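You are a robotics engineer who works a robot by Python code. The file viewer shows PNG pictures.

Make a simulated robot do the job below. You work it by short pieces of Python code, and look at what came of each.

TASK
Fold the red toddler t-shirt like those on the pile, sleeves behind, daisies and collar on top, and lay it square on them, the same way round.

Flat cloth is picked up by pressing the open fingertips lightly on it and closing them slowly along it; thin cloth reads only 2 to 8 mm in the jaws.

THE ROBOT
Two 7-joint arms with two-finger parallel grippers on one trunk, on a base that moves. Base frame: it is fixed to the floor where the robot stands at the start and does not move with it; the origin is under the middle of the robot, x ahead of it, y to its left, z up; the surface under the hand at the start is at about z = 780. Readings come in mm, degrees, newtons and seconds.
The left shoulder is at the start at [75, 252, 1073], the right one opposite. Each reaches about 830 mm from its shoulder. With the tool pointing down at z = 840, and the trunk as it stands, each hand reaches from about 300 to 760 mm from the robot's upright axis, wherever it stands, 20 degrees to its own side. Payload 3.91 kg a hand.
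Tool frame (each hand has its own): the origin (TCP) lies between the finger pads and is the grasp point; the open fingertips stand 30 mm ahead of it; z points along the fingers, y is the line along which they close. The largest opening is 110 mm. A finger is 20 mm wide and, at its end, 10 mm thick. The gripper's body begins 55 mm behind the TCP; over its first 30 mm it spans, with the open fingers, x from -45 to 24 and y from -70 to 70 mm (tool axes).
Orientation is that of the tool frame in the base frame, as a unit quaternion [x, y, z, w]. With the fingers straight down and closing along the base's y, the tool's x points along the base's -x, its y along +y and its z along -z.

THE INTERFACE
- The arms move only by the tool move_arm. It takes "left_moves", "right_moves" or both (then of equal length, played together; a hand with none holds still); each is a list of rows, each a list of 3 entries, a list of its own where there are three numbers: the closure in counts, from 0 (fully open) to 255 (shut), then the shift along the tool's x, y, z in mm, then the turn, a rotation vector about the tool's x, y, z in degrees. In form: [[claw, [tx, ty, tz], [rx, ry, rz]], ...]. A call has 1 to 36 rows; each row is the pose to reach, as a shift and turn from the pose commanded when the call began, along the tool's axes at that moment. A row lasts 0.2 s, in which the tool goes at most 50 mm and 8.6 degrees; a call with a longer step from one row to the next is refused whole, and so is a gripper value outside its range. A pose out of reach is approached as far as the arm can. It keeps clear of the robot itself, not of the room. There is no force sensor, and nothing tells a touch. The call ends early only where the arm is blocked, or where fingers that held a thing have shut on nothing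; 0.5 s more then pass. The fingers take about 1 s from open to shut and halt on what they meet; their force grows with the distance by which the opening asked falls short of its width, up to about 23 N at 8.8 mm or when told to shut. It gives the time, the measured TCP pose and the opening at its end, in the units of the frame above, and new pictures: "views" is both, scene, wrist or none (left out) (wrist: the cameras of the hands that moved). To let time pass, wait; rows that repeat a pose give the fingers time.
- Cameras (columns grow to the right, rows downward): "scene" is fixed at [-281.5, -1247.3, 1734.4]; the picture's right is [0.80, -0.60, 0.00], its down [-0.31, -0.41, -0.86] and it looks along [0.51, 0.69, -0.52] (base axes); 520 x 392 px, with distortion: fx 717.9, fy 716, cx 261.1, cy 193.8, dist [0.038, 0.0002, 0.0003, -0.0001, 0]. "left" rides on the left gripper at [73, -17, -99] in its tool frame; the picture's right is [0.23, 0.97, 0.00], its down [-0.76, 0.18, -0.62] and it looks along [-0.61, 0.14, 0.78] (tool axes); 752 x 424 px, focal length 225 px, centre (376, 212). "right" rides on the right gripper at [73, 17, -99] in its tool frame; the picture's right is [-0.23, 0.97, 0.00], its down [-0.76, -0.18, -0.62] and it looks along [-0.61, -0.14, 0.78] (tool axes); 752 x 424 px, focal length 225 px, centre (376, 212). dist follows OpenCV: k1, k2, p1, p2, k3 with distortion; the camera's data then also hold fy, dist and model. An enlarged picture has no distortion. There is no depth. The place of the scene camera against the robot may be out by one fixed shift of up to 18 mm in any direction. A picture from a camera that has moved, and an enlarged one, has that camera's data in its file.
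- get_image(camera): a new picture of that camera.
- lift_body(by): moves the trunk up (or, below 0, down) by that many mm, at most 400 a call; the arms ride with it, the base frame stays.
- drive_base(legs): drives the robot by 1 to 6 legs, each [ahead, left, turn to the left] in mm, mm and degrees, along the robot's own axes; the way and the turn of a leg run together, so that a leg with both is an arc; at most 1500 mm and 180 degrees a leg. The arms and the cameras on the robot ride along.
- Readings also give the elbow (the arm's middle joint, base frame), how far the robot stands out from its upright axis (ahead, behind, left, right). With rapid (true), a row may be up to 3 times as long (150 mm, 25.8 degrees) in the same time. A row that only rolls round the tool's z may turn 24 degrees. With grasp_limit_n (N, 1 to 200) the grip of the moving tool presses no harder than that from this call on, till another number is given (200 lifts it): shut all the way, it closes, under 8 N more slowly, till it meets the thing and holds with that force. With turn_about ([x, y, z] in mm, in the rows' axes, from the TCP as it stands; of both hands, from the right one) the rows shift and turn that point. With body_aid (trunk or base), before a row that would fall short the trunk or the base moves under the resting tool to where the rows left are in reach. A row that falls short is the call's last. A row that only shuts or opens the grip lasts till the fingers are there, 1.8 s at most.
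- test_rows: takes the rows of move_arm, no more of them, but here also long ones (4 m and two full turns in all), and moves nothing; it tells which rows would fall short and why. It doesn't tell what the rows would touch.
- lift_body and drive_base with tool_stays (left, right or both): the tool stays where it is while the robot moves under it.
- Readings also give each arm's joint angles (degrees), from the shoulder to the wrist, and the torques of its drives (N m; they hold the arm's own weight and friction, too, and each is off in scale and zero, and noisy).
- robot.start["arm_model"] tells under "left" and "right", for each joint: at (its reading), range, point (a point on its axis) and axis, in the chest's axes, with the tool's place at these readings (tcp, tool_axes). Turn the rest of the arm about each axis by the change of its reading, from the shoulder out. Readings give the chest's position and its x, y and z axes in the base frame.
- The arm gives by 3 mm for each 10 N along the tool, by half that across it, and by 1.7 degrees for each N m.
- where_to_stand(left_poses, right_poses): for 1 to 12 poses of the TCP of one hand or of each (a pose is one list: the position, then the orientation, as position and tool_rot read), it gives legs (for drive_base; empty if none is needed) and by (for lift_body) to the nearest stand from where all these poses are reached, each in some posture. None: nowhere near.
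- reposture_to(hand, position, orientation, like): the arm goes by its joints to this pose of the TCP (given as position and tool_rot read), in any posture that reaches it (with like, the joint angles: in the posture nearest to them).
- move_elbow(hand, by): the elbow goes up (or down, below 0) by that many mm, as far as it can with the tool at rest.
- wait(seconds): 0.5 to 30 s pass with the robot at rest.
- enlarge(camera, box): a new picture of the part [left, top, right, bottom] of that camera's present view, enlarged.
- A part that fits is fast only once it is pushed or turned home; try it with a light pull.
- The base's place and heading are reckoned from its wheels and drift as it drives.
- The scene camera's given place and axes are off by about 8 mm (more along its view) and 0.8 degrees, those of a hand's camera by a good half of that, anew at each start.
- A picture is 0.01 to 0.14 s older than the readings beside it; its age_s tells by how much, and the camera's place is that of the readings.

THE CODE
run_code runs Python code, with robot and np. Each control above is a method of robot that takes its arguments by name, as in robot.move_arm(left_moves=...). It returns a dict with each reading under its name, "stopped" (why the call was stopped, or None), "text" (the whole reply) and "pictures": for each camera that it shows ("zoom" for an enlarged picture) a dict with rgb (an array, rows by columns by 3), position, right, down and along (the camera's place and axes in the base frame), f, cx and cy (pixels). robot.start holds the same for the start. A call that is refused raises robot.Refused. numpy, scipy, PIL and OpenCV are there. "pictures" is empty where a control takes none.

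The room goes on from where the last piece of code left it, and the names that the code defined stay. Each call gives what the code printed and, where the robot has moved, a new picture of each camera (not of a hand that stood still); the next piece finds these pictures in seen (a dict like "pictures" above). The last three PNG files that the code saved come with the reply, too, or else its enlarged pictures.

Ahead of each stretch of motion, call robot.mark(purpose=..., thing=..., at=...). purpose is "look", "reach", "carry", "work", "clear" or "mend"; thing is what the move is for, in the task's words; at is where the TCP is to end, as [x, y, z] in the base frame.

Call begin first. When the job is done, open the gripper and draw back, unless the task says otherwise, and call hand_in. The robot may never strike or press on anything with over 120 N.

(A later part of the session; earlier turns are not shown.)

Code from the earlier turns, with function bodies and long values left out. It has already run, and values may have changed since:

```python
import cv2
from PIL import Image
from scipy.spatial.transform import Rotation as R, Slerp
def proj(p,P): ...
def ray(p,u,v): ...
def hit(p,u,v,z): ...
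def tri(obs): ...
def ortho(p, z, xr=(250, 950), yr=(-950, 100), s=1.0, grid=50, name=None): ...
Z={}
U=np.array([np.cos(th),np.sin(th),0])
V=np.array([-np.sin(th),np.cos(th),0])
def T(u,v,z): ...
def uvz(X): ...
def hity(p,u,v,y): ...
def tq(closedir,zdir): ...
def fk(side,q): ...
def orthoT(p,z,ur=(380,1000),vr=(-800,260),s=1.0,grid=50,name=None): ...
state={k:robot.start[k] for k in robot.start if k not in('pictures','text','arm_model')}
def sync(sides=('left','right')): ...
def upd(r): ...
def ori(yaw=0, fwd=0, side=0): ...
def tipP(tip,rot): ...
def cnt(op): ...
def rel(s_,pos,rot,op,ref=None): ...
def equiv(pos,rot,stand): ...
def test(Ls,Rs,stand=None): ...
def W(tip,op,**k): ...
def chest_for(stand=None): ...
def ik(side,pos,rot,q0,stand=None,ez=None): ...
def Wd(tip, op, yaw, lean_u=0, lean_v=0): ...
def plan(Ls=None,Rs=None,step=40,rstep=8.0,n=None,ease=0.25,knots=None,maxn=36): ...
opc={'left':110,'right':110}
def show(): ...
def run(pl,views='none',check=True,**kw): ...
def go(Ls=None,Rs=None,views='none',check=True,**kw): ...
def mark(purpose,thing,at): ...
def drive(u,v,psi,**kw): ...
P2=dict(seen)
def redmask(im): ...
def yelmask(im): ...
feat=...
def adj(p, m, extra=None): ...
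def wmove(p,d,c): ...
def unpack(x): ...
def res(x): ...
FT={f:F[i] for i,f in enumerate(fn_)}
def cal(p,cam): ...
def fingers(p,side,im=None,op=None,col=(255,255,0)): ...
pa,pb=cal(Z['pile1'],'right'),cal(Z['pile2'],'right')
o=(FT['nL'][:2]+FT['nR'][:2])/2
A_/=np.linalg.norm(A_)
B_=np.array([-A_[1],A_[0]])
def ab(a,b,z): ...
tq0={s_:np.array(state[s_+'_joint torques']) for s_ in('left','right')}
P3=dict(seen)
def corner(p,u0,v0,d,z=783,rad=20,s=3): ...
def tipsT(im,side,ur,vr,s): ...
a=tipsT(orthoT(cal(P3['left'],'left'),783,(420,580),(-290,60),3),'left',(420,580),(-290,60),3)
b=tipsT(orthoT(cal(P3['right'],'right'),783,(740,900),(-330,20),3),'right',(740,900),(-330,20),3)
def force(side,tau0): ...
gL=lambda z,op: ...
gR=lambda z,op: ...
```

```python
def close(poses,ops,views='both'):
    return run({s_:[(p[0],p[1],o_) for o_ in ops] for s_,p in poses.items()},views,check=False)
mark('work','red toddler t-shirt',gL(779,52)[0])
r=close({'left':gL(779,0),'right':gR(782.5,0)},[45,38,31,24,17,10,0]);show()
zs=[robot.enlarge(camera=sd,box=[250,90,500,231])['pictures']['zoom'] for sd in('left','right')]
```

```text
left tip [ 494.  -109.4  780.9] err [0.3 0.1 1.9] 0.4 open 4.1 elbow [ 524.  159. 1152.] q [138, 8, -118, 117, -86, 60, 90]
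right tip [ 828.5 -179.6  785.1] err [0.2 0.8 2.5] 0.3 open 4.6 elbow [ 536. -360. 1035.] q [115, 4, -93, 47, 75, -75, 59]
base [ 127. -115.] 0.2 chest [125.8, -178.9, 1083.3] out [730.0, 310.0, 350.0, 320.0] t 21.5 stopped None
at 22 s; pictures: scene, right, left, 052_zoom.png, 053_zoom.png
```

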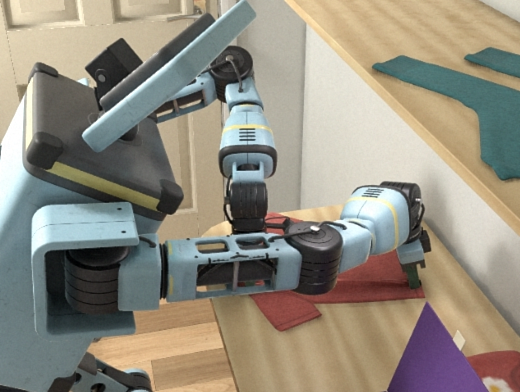

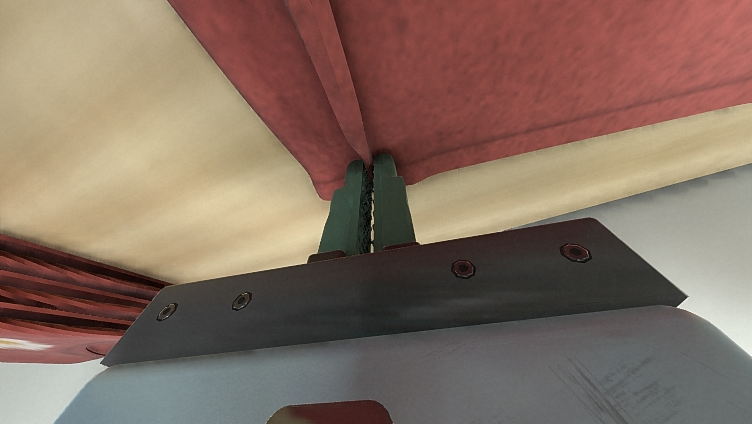

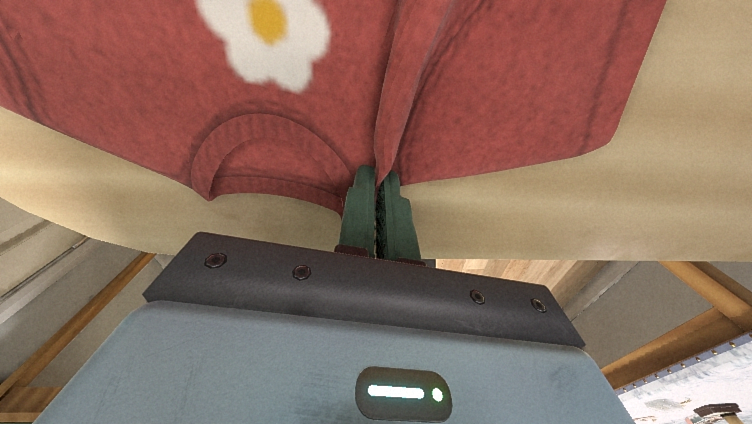

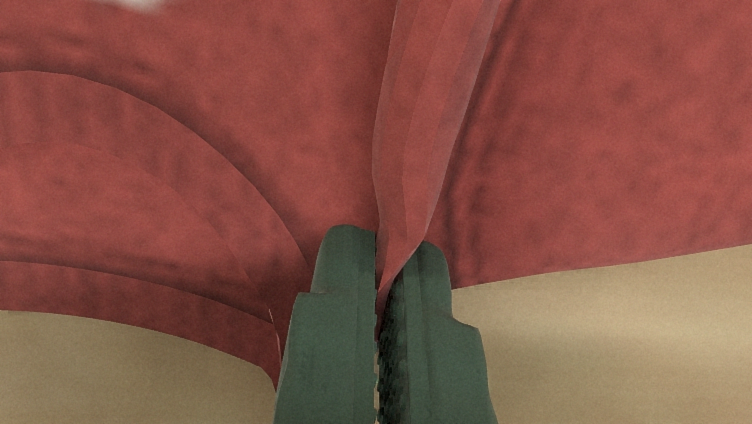

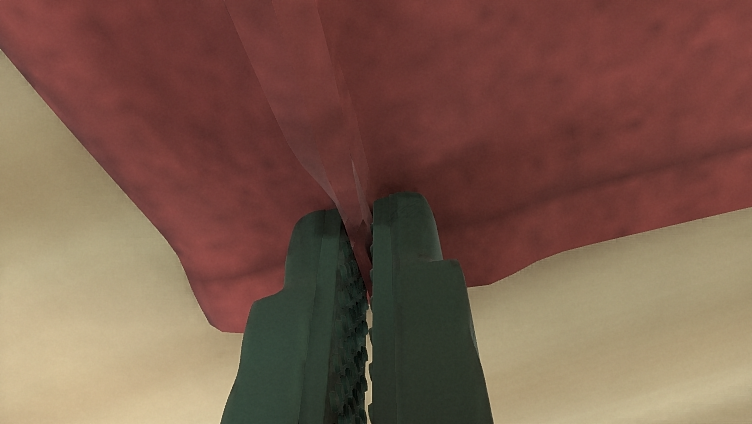

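```python
def line(mu,mv,ang,z,span=340,fl=0,fr=0,side=0,op=0,dyaw=0,dz=0):
    d=np.array([np.cos(np.radians(ang)),np.sin(np.radians(ang))])*span/2
    return (W((mu-d[0],mv-d[1],z),op,yaw=ang+180-dyaw,fwd=fl,side=-side),W((mu+d[0],mv+d[1],z+dz),op,yaw=ang+dyaw,fwd=fr,side=side))
wp=[line(660,-140,-13,830,341,0,13),line(640,-125,-26,900,340,0,10),line(595,-115,-48,970,340,0,6,3),line(530,-108,-75,1045,340,-3,0,6),line(500,-108,-90,1100,340,-6,-4,8,dyaw=6)]
pl=plan([w[0] for w in wp],[w[1] for w in wp],step=28,rstep=5)
print(len(pl['left']),[round(np.linalg.norm((a[0]+30*a[1].apply([0,0,1]))-(b[0]+30*b[1].apply([0,0,1])))) for a,b in zip(pl['left'],pl['right'])])
print([uvz(p-190*r.apply([0,0,1])).round().tolist() for p,r,_ in pl['right'][::2]])
print(robot.test_rows(**{s_+'_moves':[rel(s_,*w) for w in pl[s_]] for s_ in pl})['text'])
S2=cal(P3['scene'],'scene')
def hitv(p,u,v,vv):
    d=ray(p,u,v);return uvz(p['position']+d*(vv-p['position']@V)/(d@V))
print([hitv(S2,*uv,vv).round().tolist() for uv in[(255,14),(245,0),(88,147)] for vv in(-230,-190,-115)])
p=cal(Z['s_full'],'scene')
for wall in(950,965,980):
    d=ray(p,480,17);X=p['position']+d*(wall-p['position']@U)/(d@U);print(wall,X[2].round(),uvz(hit(p,250,190,X[2])).round())
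```

```text
21 [342, 341, 341, 340, 340, 340, 340, 340, 340, 340, 339, 338, 338, 339, 340, 340, 340, 340, 340, 340, 340]
[[775.0, -169.0, 1002.0], [778.0, -167.0, 1044.0], [768.0, -175.0, 1095.0], [745.0, -194.0, 1136.0], [710.0, -218.0, 1169.0], [668.0, -239.0, 1200.0], [617.0, -259.0, 1228.0], [566.0, -275.0, 1256.0], [522.0, -286.0, 1282.0], [485.0, -294.0, 1307.0], [471.0, -296.0, 1317.0]]
every row is in reach
[[472.0, -230.0, 1405.0], [482.0, -190.0, 1392.0], [501.0, -115.0, 1369.0], [457.0, -230.0, 1427.0], [467.0, -190.0, 1415.0], [484.0, -115.0, 1393.0], [205.0, -230.0, 1215.0], [204.0, -190.0, 1195.0], [203.0, -115.0, 1157.0]]
950 1350.0 [ 595. -446. 1350.]
965 1342.0 [ 603. -429. 1342.]
980 1335.0 [ 611. -412. 1335.]
at 22 s; pictures: scene
```

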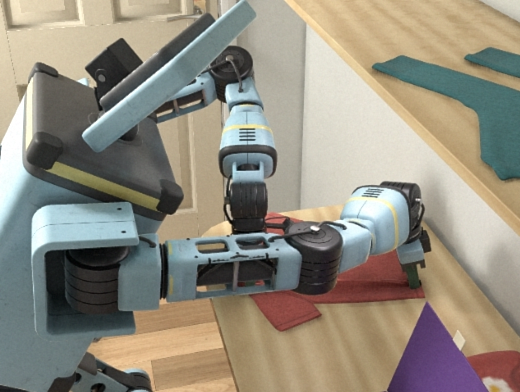

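```python
wp=[line(660,-140,-13,830,341,0,13),line(638,-125,-27,895,340,0,10),line(590,-115,-50,950,340,0,6,3)]
mark('work','red toddler t-shirt',line(490,-108,-90,1100)[0][0])
r=go([w[0] for w in wp],[w[1] for w in wp],step=28,rstep=5,views='both');show()
```

```text
left tip [482.4  16.2 950.3] err [1.6 1.1 0.3] 0.4 open 3.9 elbow [ 448.  314. 1209.] q [151, 37, -101, 132, -69, 82, 40]
right tip [ 699.2 -244.9  949.9] err [-0.1  0.1 -0.1] 0.5 open 4.1 elbow [ 511. -492. 1115.] q [129, 27, -84, 89, 90, -98, 112]
base [ 127. -115.] 0.2 chest [126.2, -179.0, 1083.2] out [620.0, 310.0, 500.0, 450.0] t 24.4 stopped None
at 24 s; pictures: scene, right, left
```

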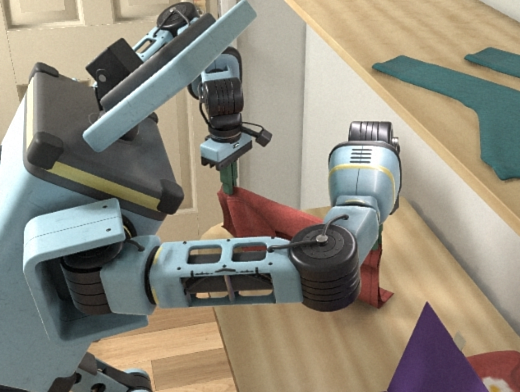

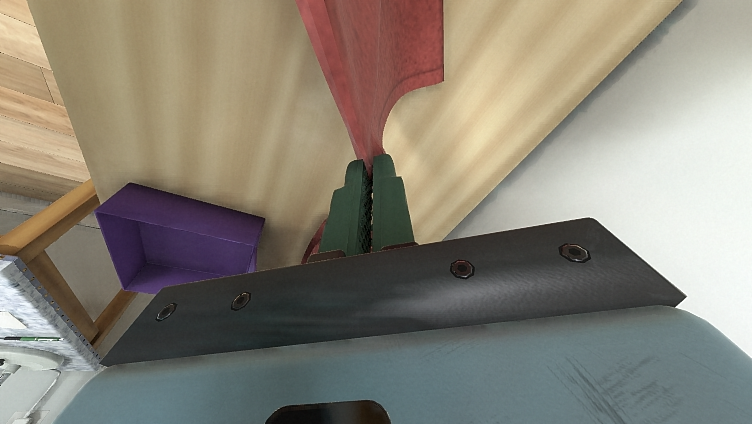

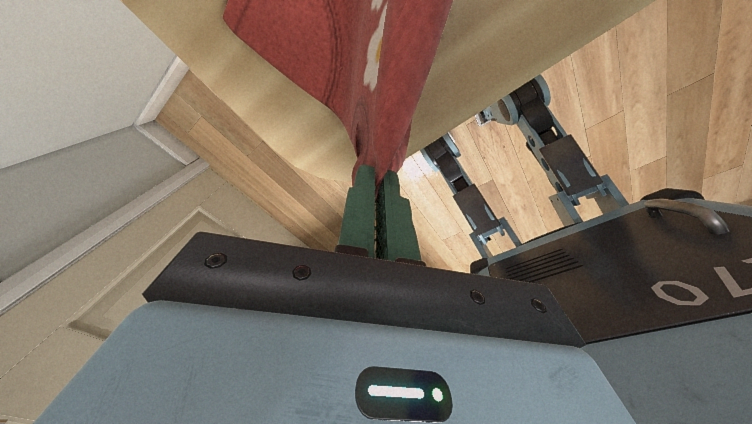

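```python
wp=[line(520,-108,-77,1020,340,-3,0,6),line(490,-108,-90,1100,340,-6,-4,8,dyaw=6)]
r=go([w[0] for w in wp],[w[1] for w in wp],step=25,rstep=5,views='both');show()
z=robot.enlarge(camera='scene',box=[150,90,430,301])
```

```text
left tip [ 492.    63.2 1099.9] err [ 2.2  1.2 -0. ] 0.5 open 3.7 elbow [ 396.  370. 1208.] q [155, 50, -79, 122, -57, 99, -17]
right tip [ 490.3 -278.3 1099.5] err [ 0.4 -0.4 -0.5] 0.2 open 4.1 elbow [ 419. -584. 1211.] q [153, 45, -76, 122, 122, -101, 168]
base [ 127. -115.] 0.2 chest [126.0, -179.0, 1083.6] out [410.0, 310.0, 550.0, 540.0] t 28.6 stopped None
at 29 s; pictures: scene, right, left, 062_zoom.png
```

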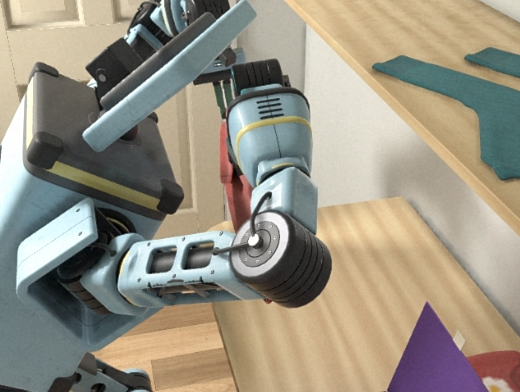

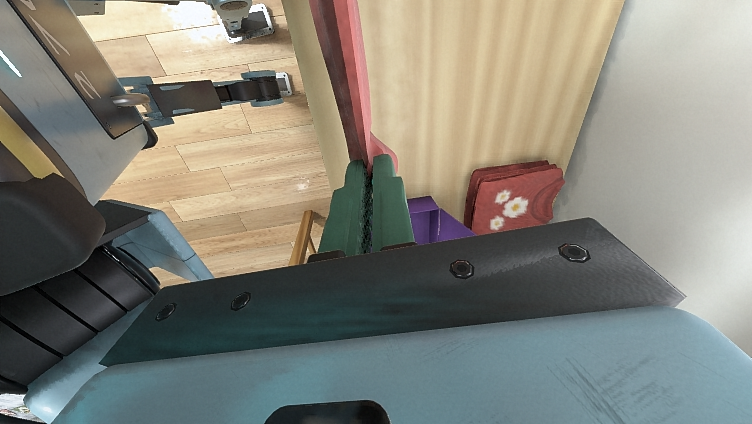

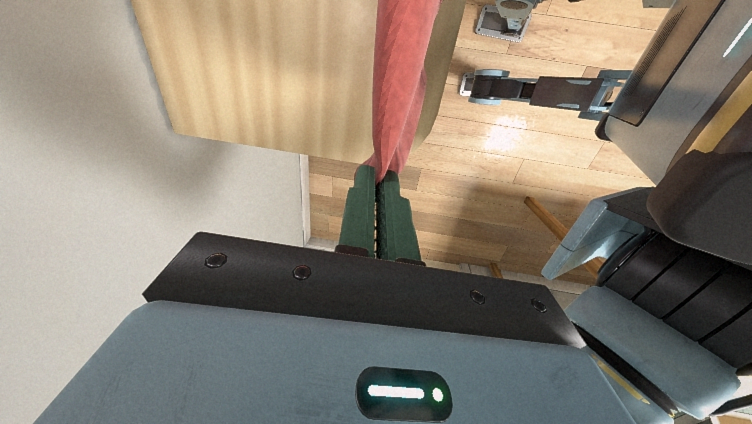

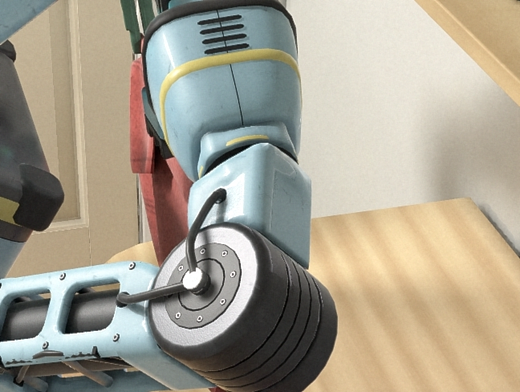

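```python
Z['pile3']=robot.enlarge(camera='right',box=[410,140,600,247])['pictures']['zoom'];Image.fromarray(Z['pile3']['rgb']).save('a.png')
orthoT(cal(Z['pile3'],'right'),838,(660,960),(-680,-380),2.5,name='b.png')
wp=[line(510,-108,-90,1070,340,-6,-4,8,dyaw=5),line(565,-108,-90,1028,340,-4,-3,8,dyaw=2),line(690,-108,-90,925,340,0,0,3)]
mark('work','red toddler t-shirt',line(800,-108,-90,787)[0][0])
r=go([w[0] for w in wp],[w[1] for w in wp],step=22,rstep=5,views='both');show()
```

```text
left tip [691.4  62.1 923.5] err [ 1.4  0.3 -1.5] 0.4 open 3.7 elbow [ 485.  302. 1131.] q [134, 35, -95, 92, -82, 89, -34]
right tip [ 689.7 -278.   924. ] err [-0.3 -0.1 -1. ] 0.3 open 4.1 elbow [ 495. -526. 1122.] q [131, 33, -92, 92, 96, -92, 149]
base [ 127. -115.] 0.2 chest [126.0, -179.1, 1083.6] out [620.0, 310.0, 490.0, 480.0] t 32.1 stopped None
at 32 s; pictures: scene, right, left, a.png, b.png
```

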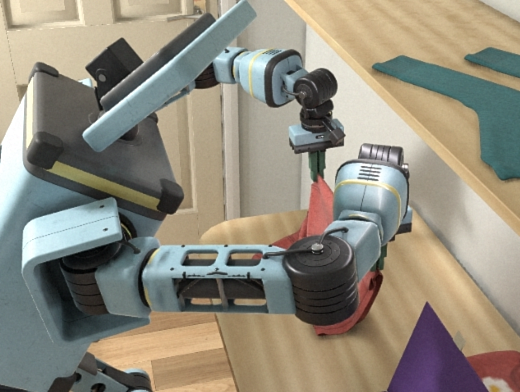

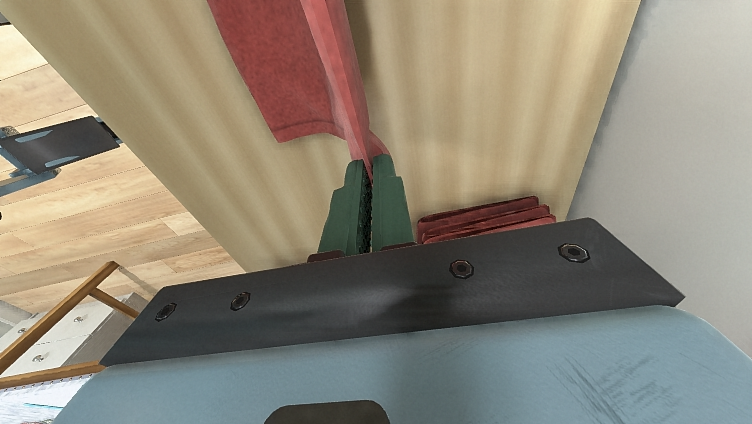

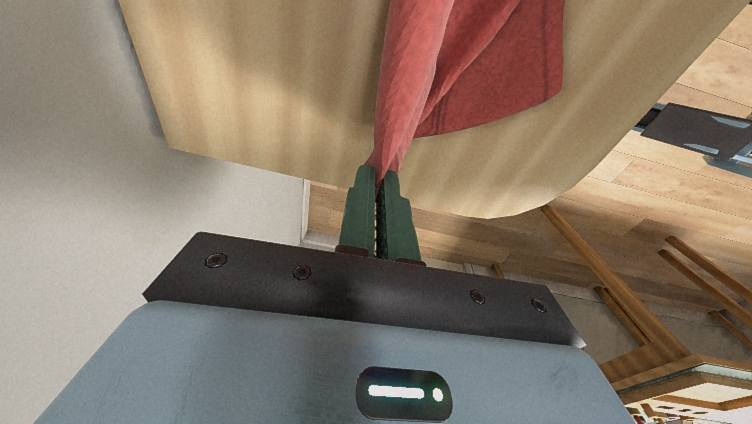

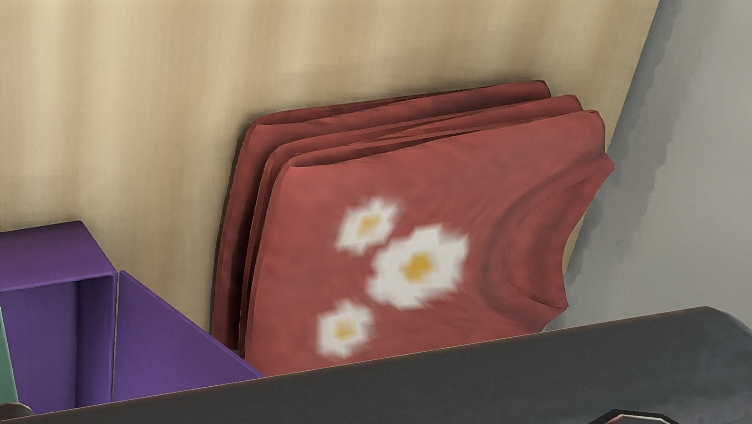

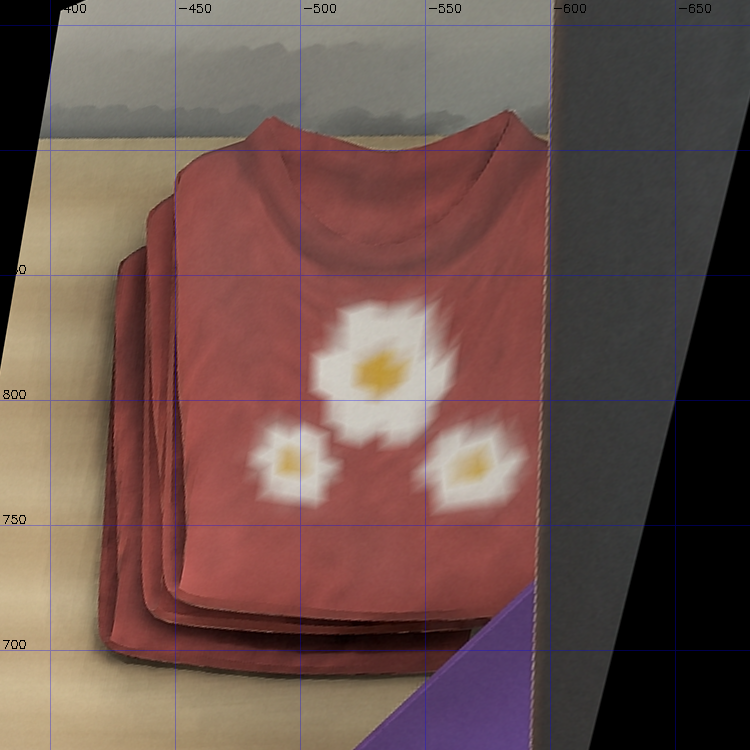

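```python
print([uvz(hit(cal(seen['left'],'left'),*uv,783)).round().tolist() for uv in[(562,92),(565,3),(420,137)]],[uvz(hit(cal(seen['right'],'right'),*uv,783)).round().tolist() for uv in[(277,142),(207,0)]])
wp=[line(765,-108,-90,850,340,0,0,0),line(803,-108,-90,792,340,0,0,-6)]
r=go([w[0] for w in wp],[w[1] for w in wp],step=20,rstep=4,views='both');show()
```

```text
[[513.0, -9.0, 783.0], [559.0, -69.0, 783.0], [640.0, 71.0, 783.0]] [[579.0, -280.0, 783.0], [583.0, -155.0, 783.0]]
left tip [803.3  61.3 790.6] err [ 0.3 -0.6 -1.4] 0.4 open 3.7 elbow [ 533.  149. 1046.] q [118, 7, -97, 30, -83, 88, -68]
right tip [ 802.6 -277.3  791.9] err [-0.3  0.5 -0.1] 0.5 open 4.1 elbow [ 536. -378. 1044.] q [117, 7, -94, 31, 94, -89, 114]
base [ 127. -115.] 0.2 chest [126.1, -178.8, 1084.0] out [750.0, 310.0, 330.0, 330.0] t 35.1 stopped None
at 35 s; pictures: scene, right, left
```

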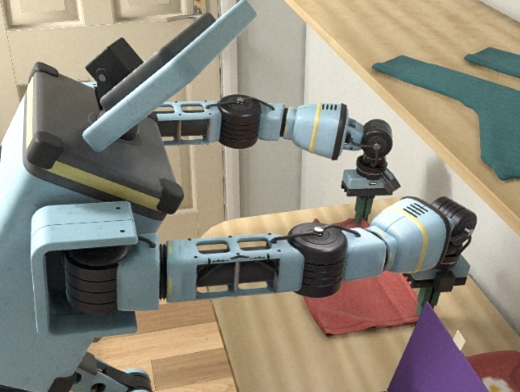

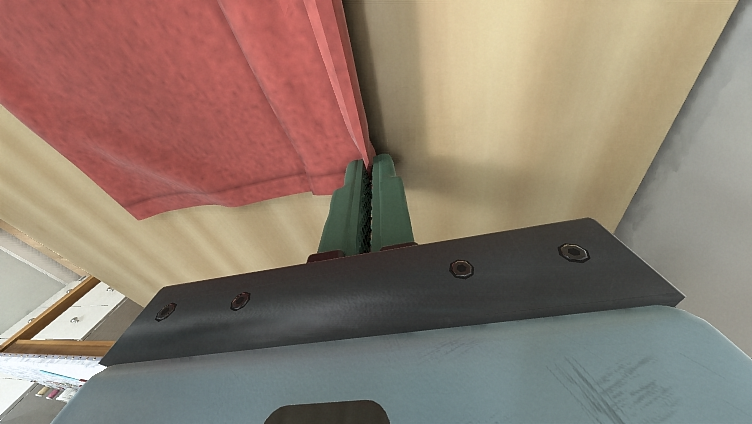

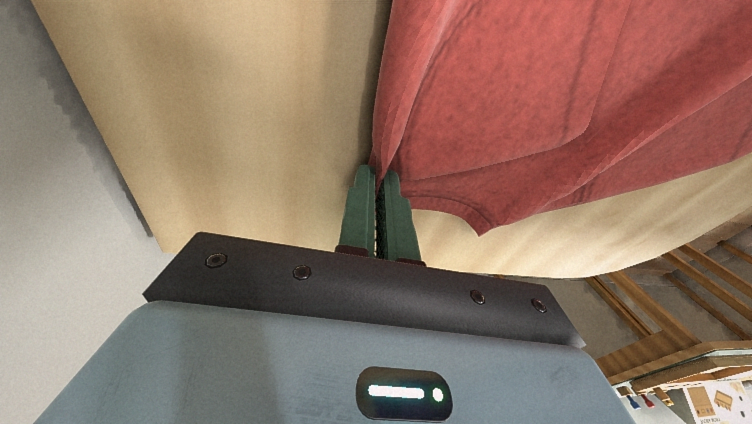

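```python
def maps(z=785,ur=(440,900),vr=(-400,170),s=1.6,cams=('left','right','scene'),name='a.png',P=None):
    P=P or seen;ims=[]
    for c in cams:
        p=P[c]
        if c=='scene': p=robot.enlarge(camera='scene',box=[225,185,500,392])['pictures']['zoom']
        im=orthoT(cal(p,c),z,ur,vr,s)
        if c!='scene': tipsT(im,c,ur,vr,s)
        Image.fromarray(im).save(f'm_{c}.png')
maps()
```

```text
at 35 s; pictures: m_left.png, m_right.png, m_scene.png
```

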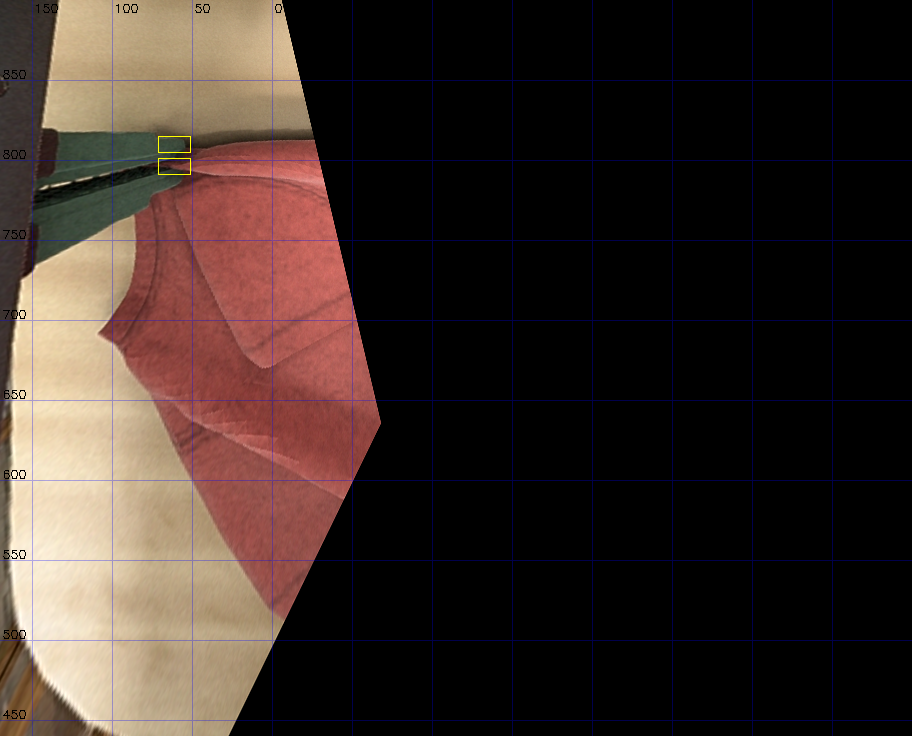

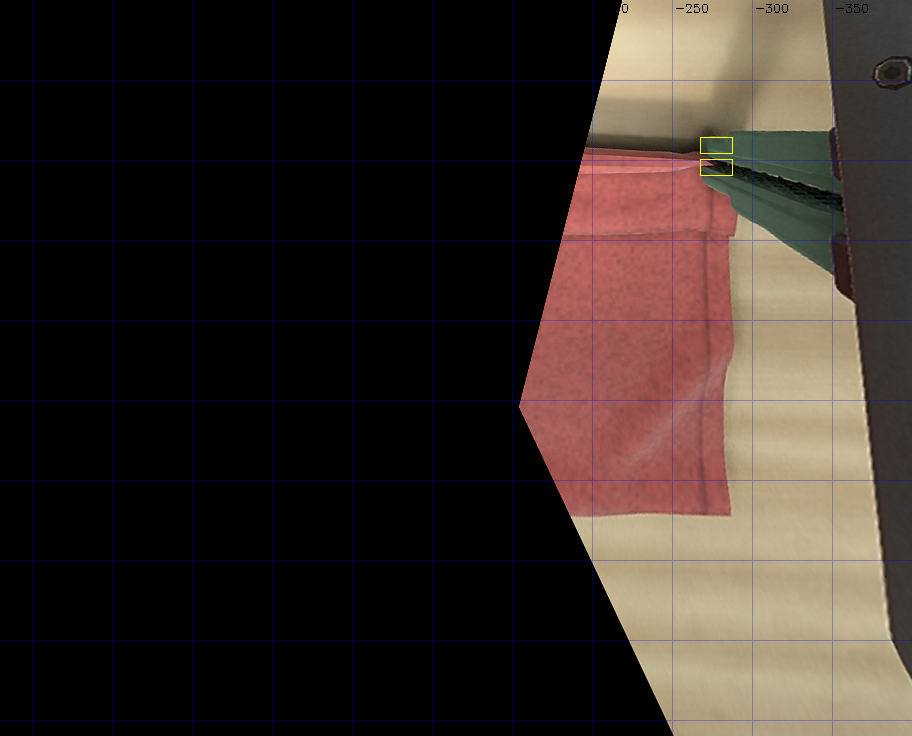

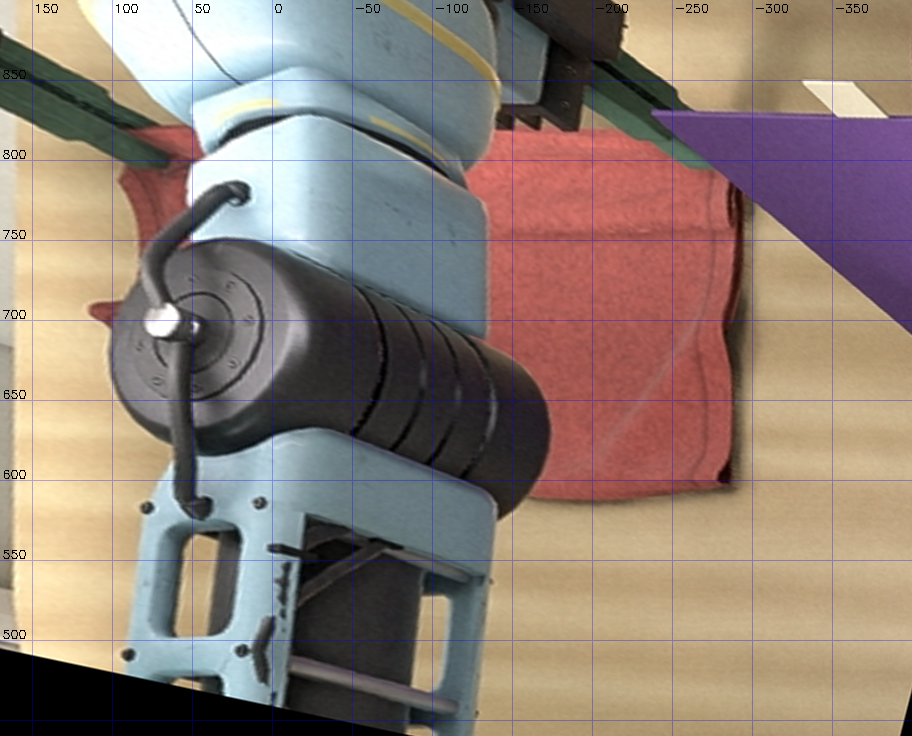

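```python
wp=[line(812,-108,-90,793,340,0,0,-3,op=22),line(822,-108,-90,797,340,0,0,0,op=45),line(826,-108,-90,835,340,0,0,3,op=52)]
mark('clear','red toddler t-shirt',line(826,-108,-90,835)[0][0])
a=plan([w[0] for w in wp],[w[1] for w in wp],knots=[2,2,2],n=6,ease=0)
run(a)
mark('reach','red toddler t-shirt',Wd((610,-20,950),52,90)[0])
r=go([Wd((770,30,900),52,90,3),Wd((610,-20,950),52,90)],[Wd((775,-255,900),52,-90,3),Wd((630,-215,950),52,-88)],views='both');show();maps()
```

```text
left tip [610.6 -19.  949.3] err [ 0.6  1.  -0.7] 0.5 open 52.5 elbow [ 495.  268. 1158.] q [138, 28, -94, 102, -75, 90, -17]
right tip [ 629.8 -213.8  950.2] err [-0.2  1.1  0.2] 0.4 open 52.5 elbow [ 504. -496. 1145.] q [135, 28, -91, 98, 103, -93, 160]
base [ 127. -115.] 0.2 chest [126.4, -179.3, 1083.1] out [560.0, 310.0, 440.0, 440.0] t 39.4 stopped None
at 39 s; pictures: scene, right, left, m_left.png, m_right.png, m_scene.png
```

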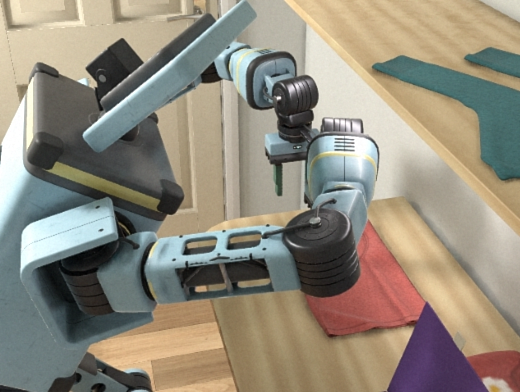

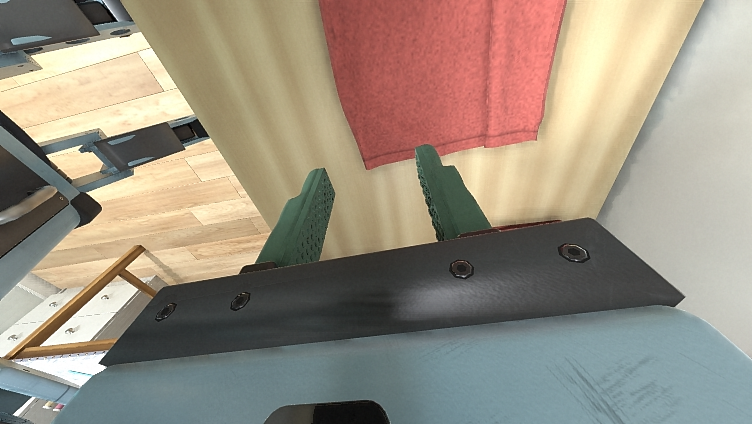

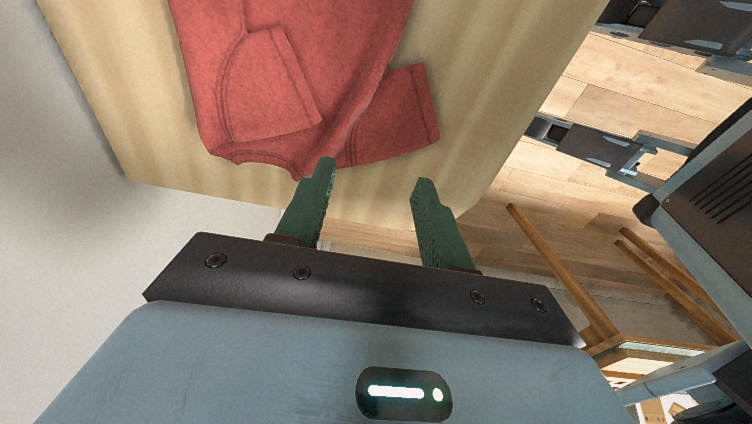

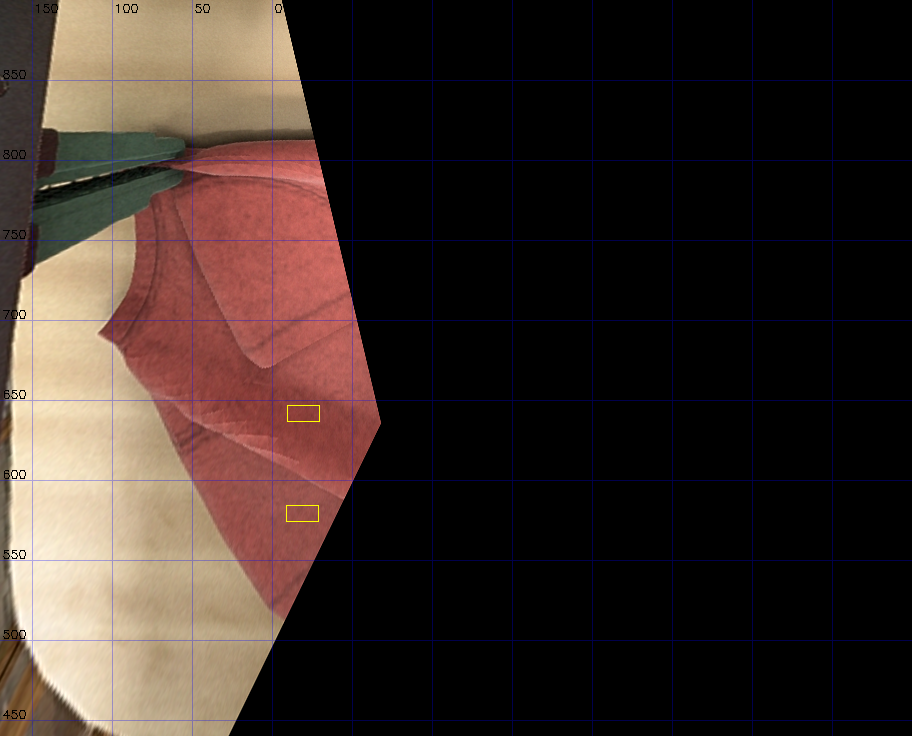

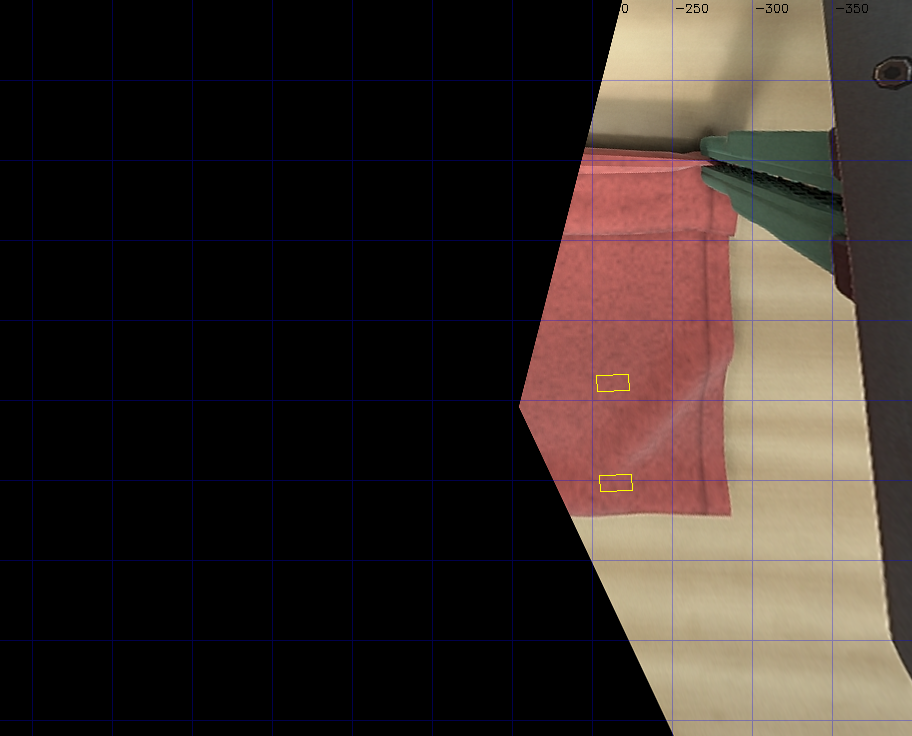

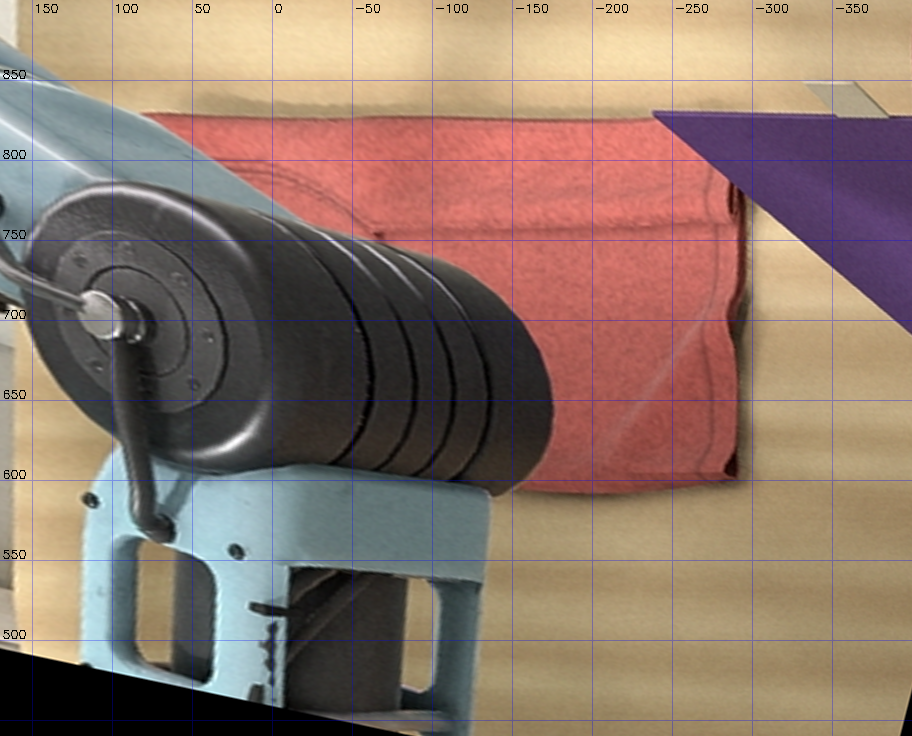

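```python
P4=dict(seen)
pl_=robot.enlarge(camera='left',box=[130,0,480,198])['pictures']['zoom'];Z['l4']=pl_
pr_=robot.enlarge(camera='right',box=[280,0,610,186])['pictures']['zoom'];Z['r4']=pr_
a=orthoT(cal(pl_,'left'),786,(480,860),(-330,150),2,grid=20);b=orthoT(cal(pr_,'right'),786,(480,860),(-330,150),2,grid=20)
a[:,600:]=b[:,600:];Image.fromarray(a).save('a.png');Image.fromarray(pl_['rgb']).save('b.png')
```

```text
at 39 s; pictures: a.png, b.png
```

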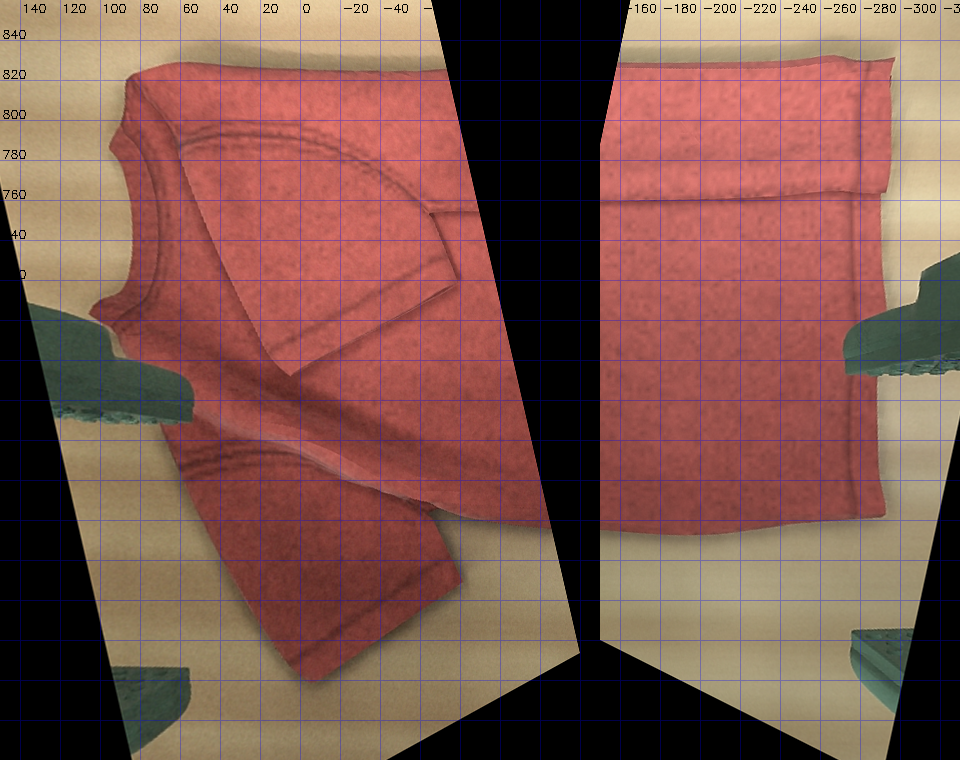

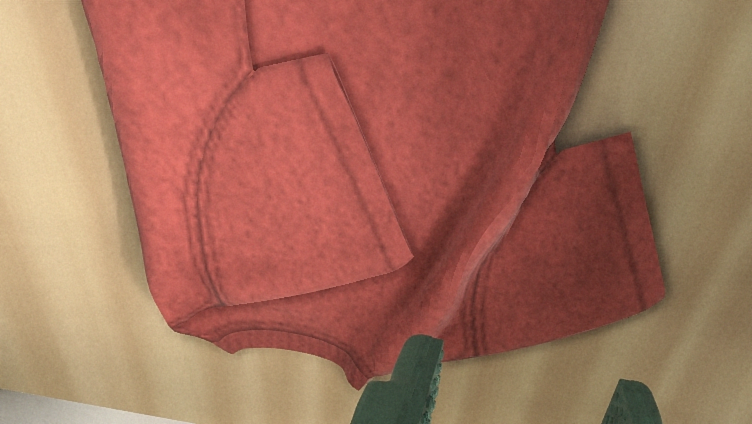

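```python
sync()
mark('reach','red toddler t-shirt',Wd((533,-10,779),40,90)[0])
r=go([Wd((545,-11,850),42,90),Wd((533,-10,800),40,90),Wd((533,-10,779),40,90)],[Wd((615,-270,850),40,-89),Wd((611,-277,800),36,-90),Wd((611,-277,780.5),36,-90)],knots=[4,2,2],n=8,views='both');show()
def near(r,z=784,half=(70,110),s=4,name='a.png'):
    ims=[]
    for sd in('left','right'):
        if sd not in r['pictures']: continue
        p=np.array(state[sd+'_position']);t=uvz(p+30*R.from_quat(state[sd+'_tool_rot']).apply([0,0,1]))
        ur=(t[0]-half[1],t[0]+half[1]);vr=(t[1]-half[0],t[1]+half[0])
        ims.append(tipsT(orthoT(cal(r['pictures'][sd],sd),z,ur,vr,s,grid=20),sd,ur,vr,s)[:int(2*half[1]*s)-1,:int(2*half[0]*s)-1])
    Image.fromarray(np.hstack(ims)).save(name)
near(r,s=3)
```

```text
left tip [532.7 -10.9 780.6] err [-0.2 -0.9  1.6] 0.3 open 41.5 elbow [ 499.  286. 1078.] q [124, 32, -106, 120, -96, 76, -1]
right tip [ 611.5 -277.5  782.1] err [ 0.5 -0.4  1.6] 0.3 open 34.5 elbow [ 483. -552. 1061.] q [120, 38, -101, 108, 85, -79, 160]
base [ 127. -115.] 0.2 chest [125.7, -178.6, 1084.0] out [540.0, 310.0, 470.0, 510.0] t 41.6 stopped None
at 42 s; pictures: scene, right, left, a.png
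```

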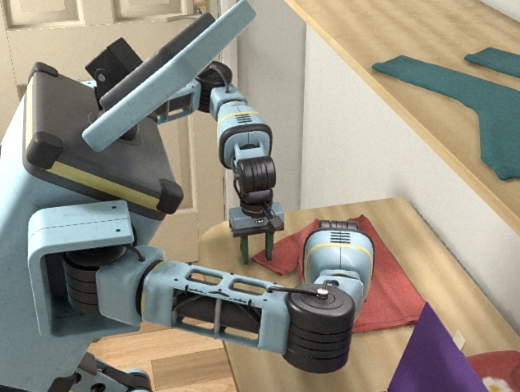

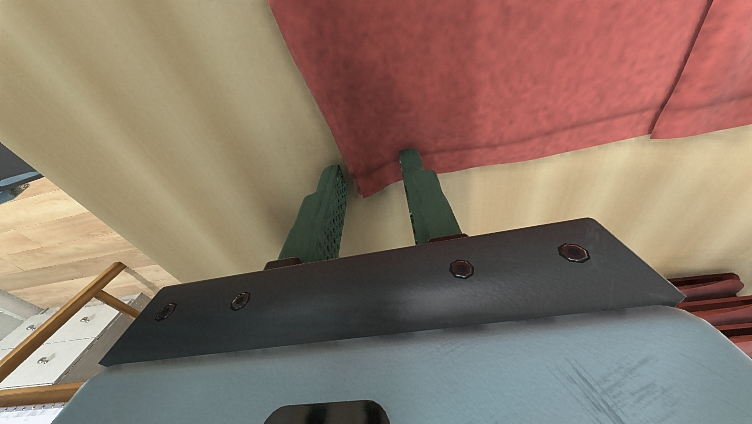

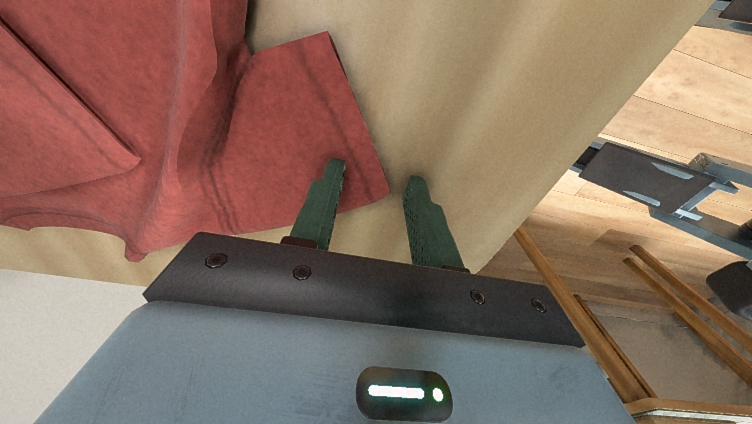

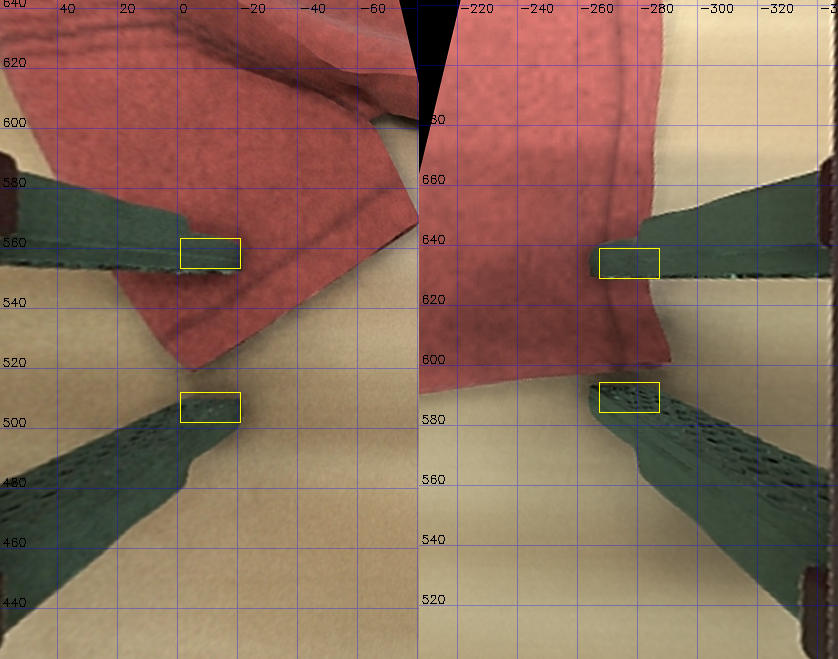

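```python
mark('work','red toddler t-shirt',Wd((541,-10,779),0,90)[0])
fr=np.linspace(0,1,8)[1:]
pl={'left':[Wd((533+8*f,-10,779),41*(1-f),90) for f in fr]+[Wd((541,-10,779),0,90)],'right':[Wd((611+13*f,-277,780.5),35*(1-f),-90) for f in fr]+[Wd((624,-277,780.5),0,-90)]}
r=run(pl,'both');show()
zs=[robot.enlarge(camera=sd,box=[250,90,500,231])['pictures']['zoom'] for sd in('left','right')]
```

```text
left tip [539.8 -10.9 780.6] err [-1.2 -0.9  1.6] 0.2 open 2.6 elbow [ 499.  285. 1077.] q [124, 31, -106, 119, -96, 76, -2]
right tip [ 623.3 -277.3  782. ] err [-0.9 -0.4  1.5] 0.4 open 2.6 elbow [ 485. -548. 1061.] q [120, 38, -100, 106, 86, -79, 158]
base [ 127. -115.] 0.2 chest [125.6, -178.5, 1084.0] out [550.0, 310.0, 470.0, 500.0] t 43.4 stopped None
at 43 s; pictures: scene, right, left, 085_zoom.png, 086_zoom.png
```

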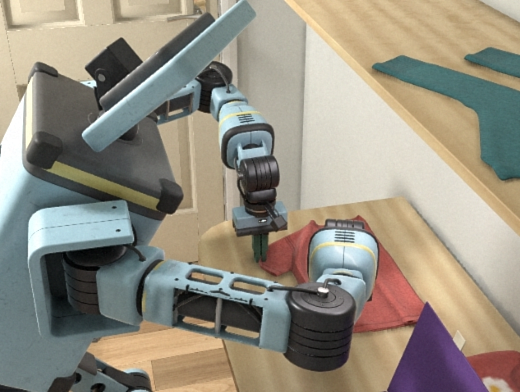

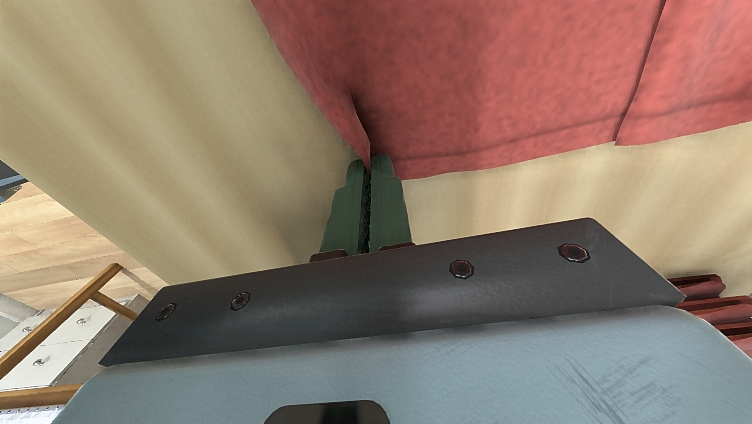

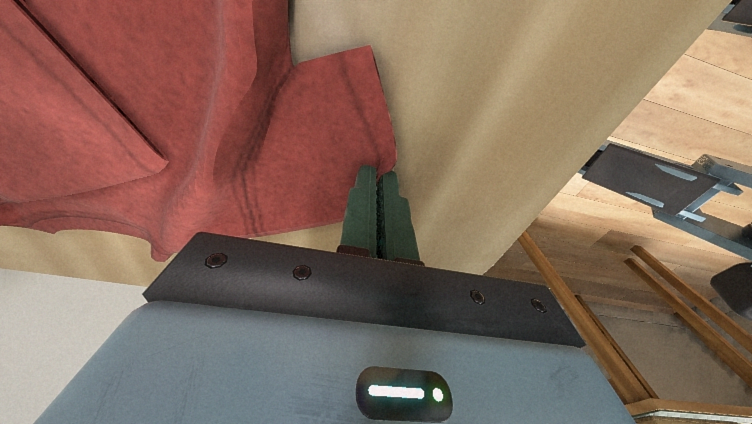

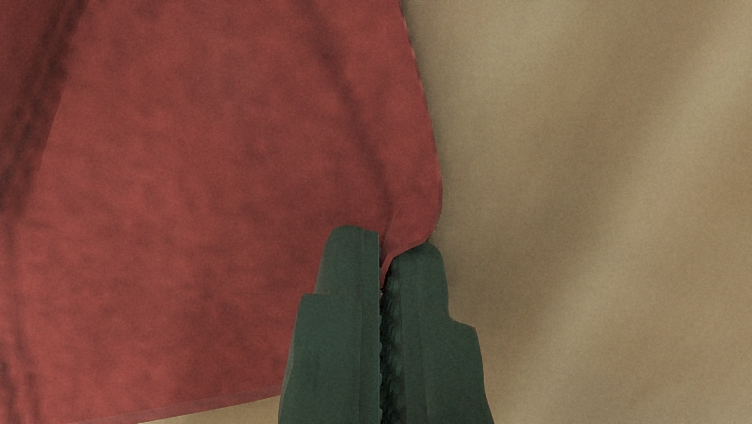

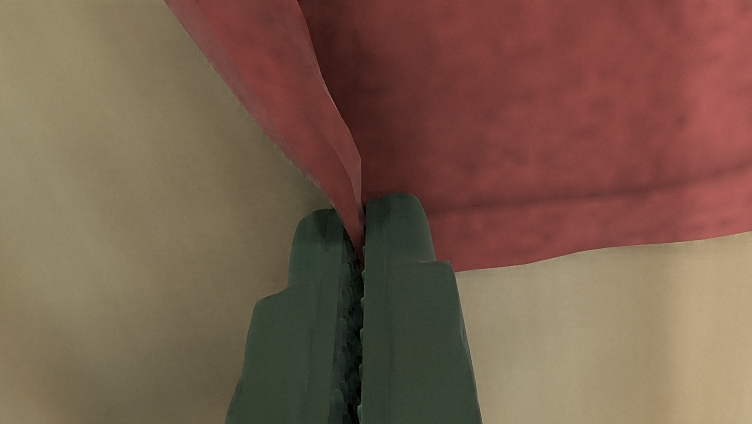

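```python
a=tipsT(orthoT(cal(seen['left'],'left'),785,(480,860),(-330,150),2,grid=20),'left',(480,860),(-330,150),2);b=tipsT(orthoT(cal(seen['right'],'right'),785,(480,860),(-330,150),2,grid=20),'right',(480,860),(-330,150),2)
a[:,600:]=b[:,600:];Image.fromarray(a).save('a.png')
```

```text
at 43 s; pictures: a.png
```

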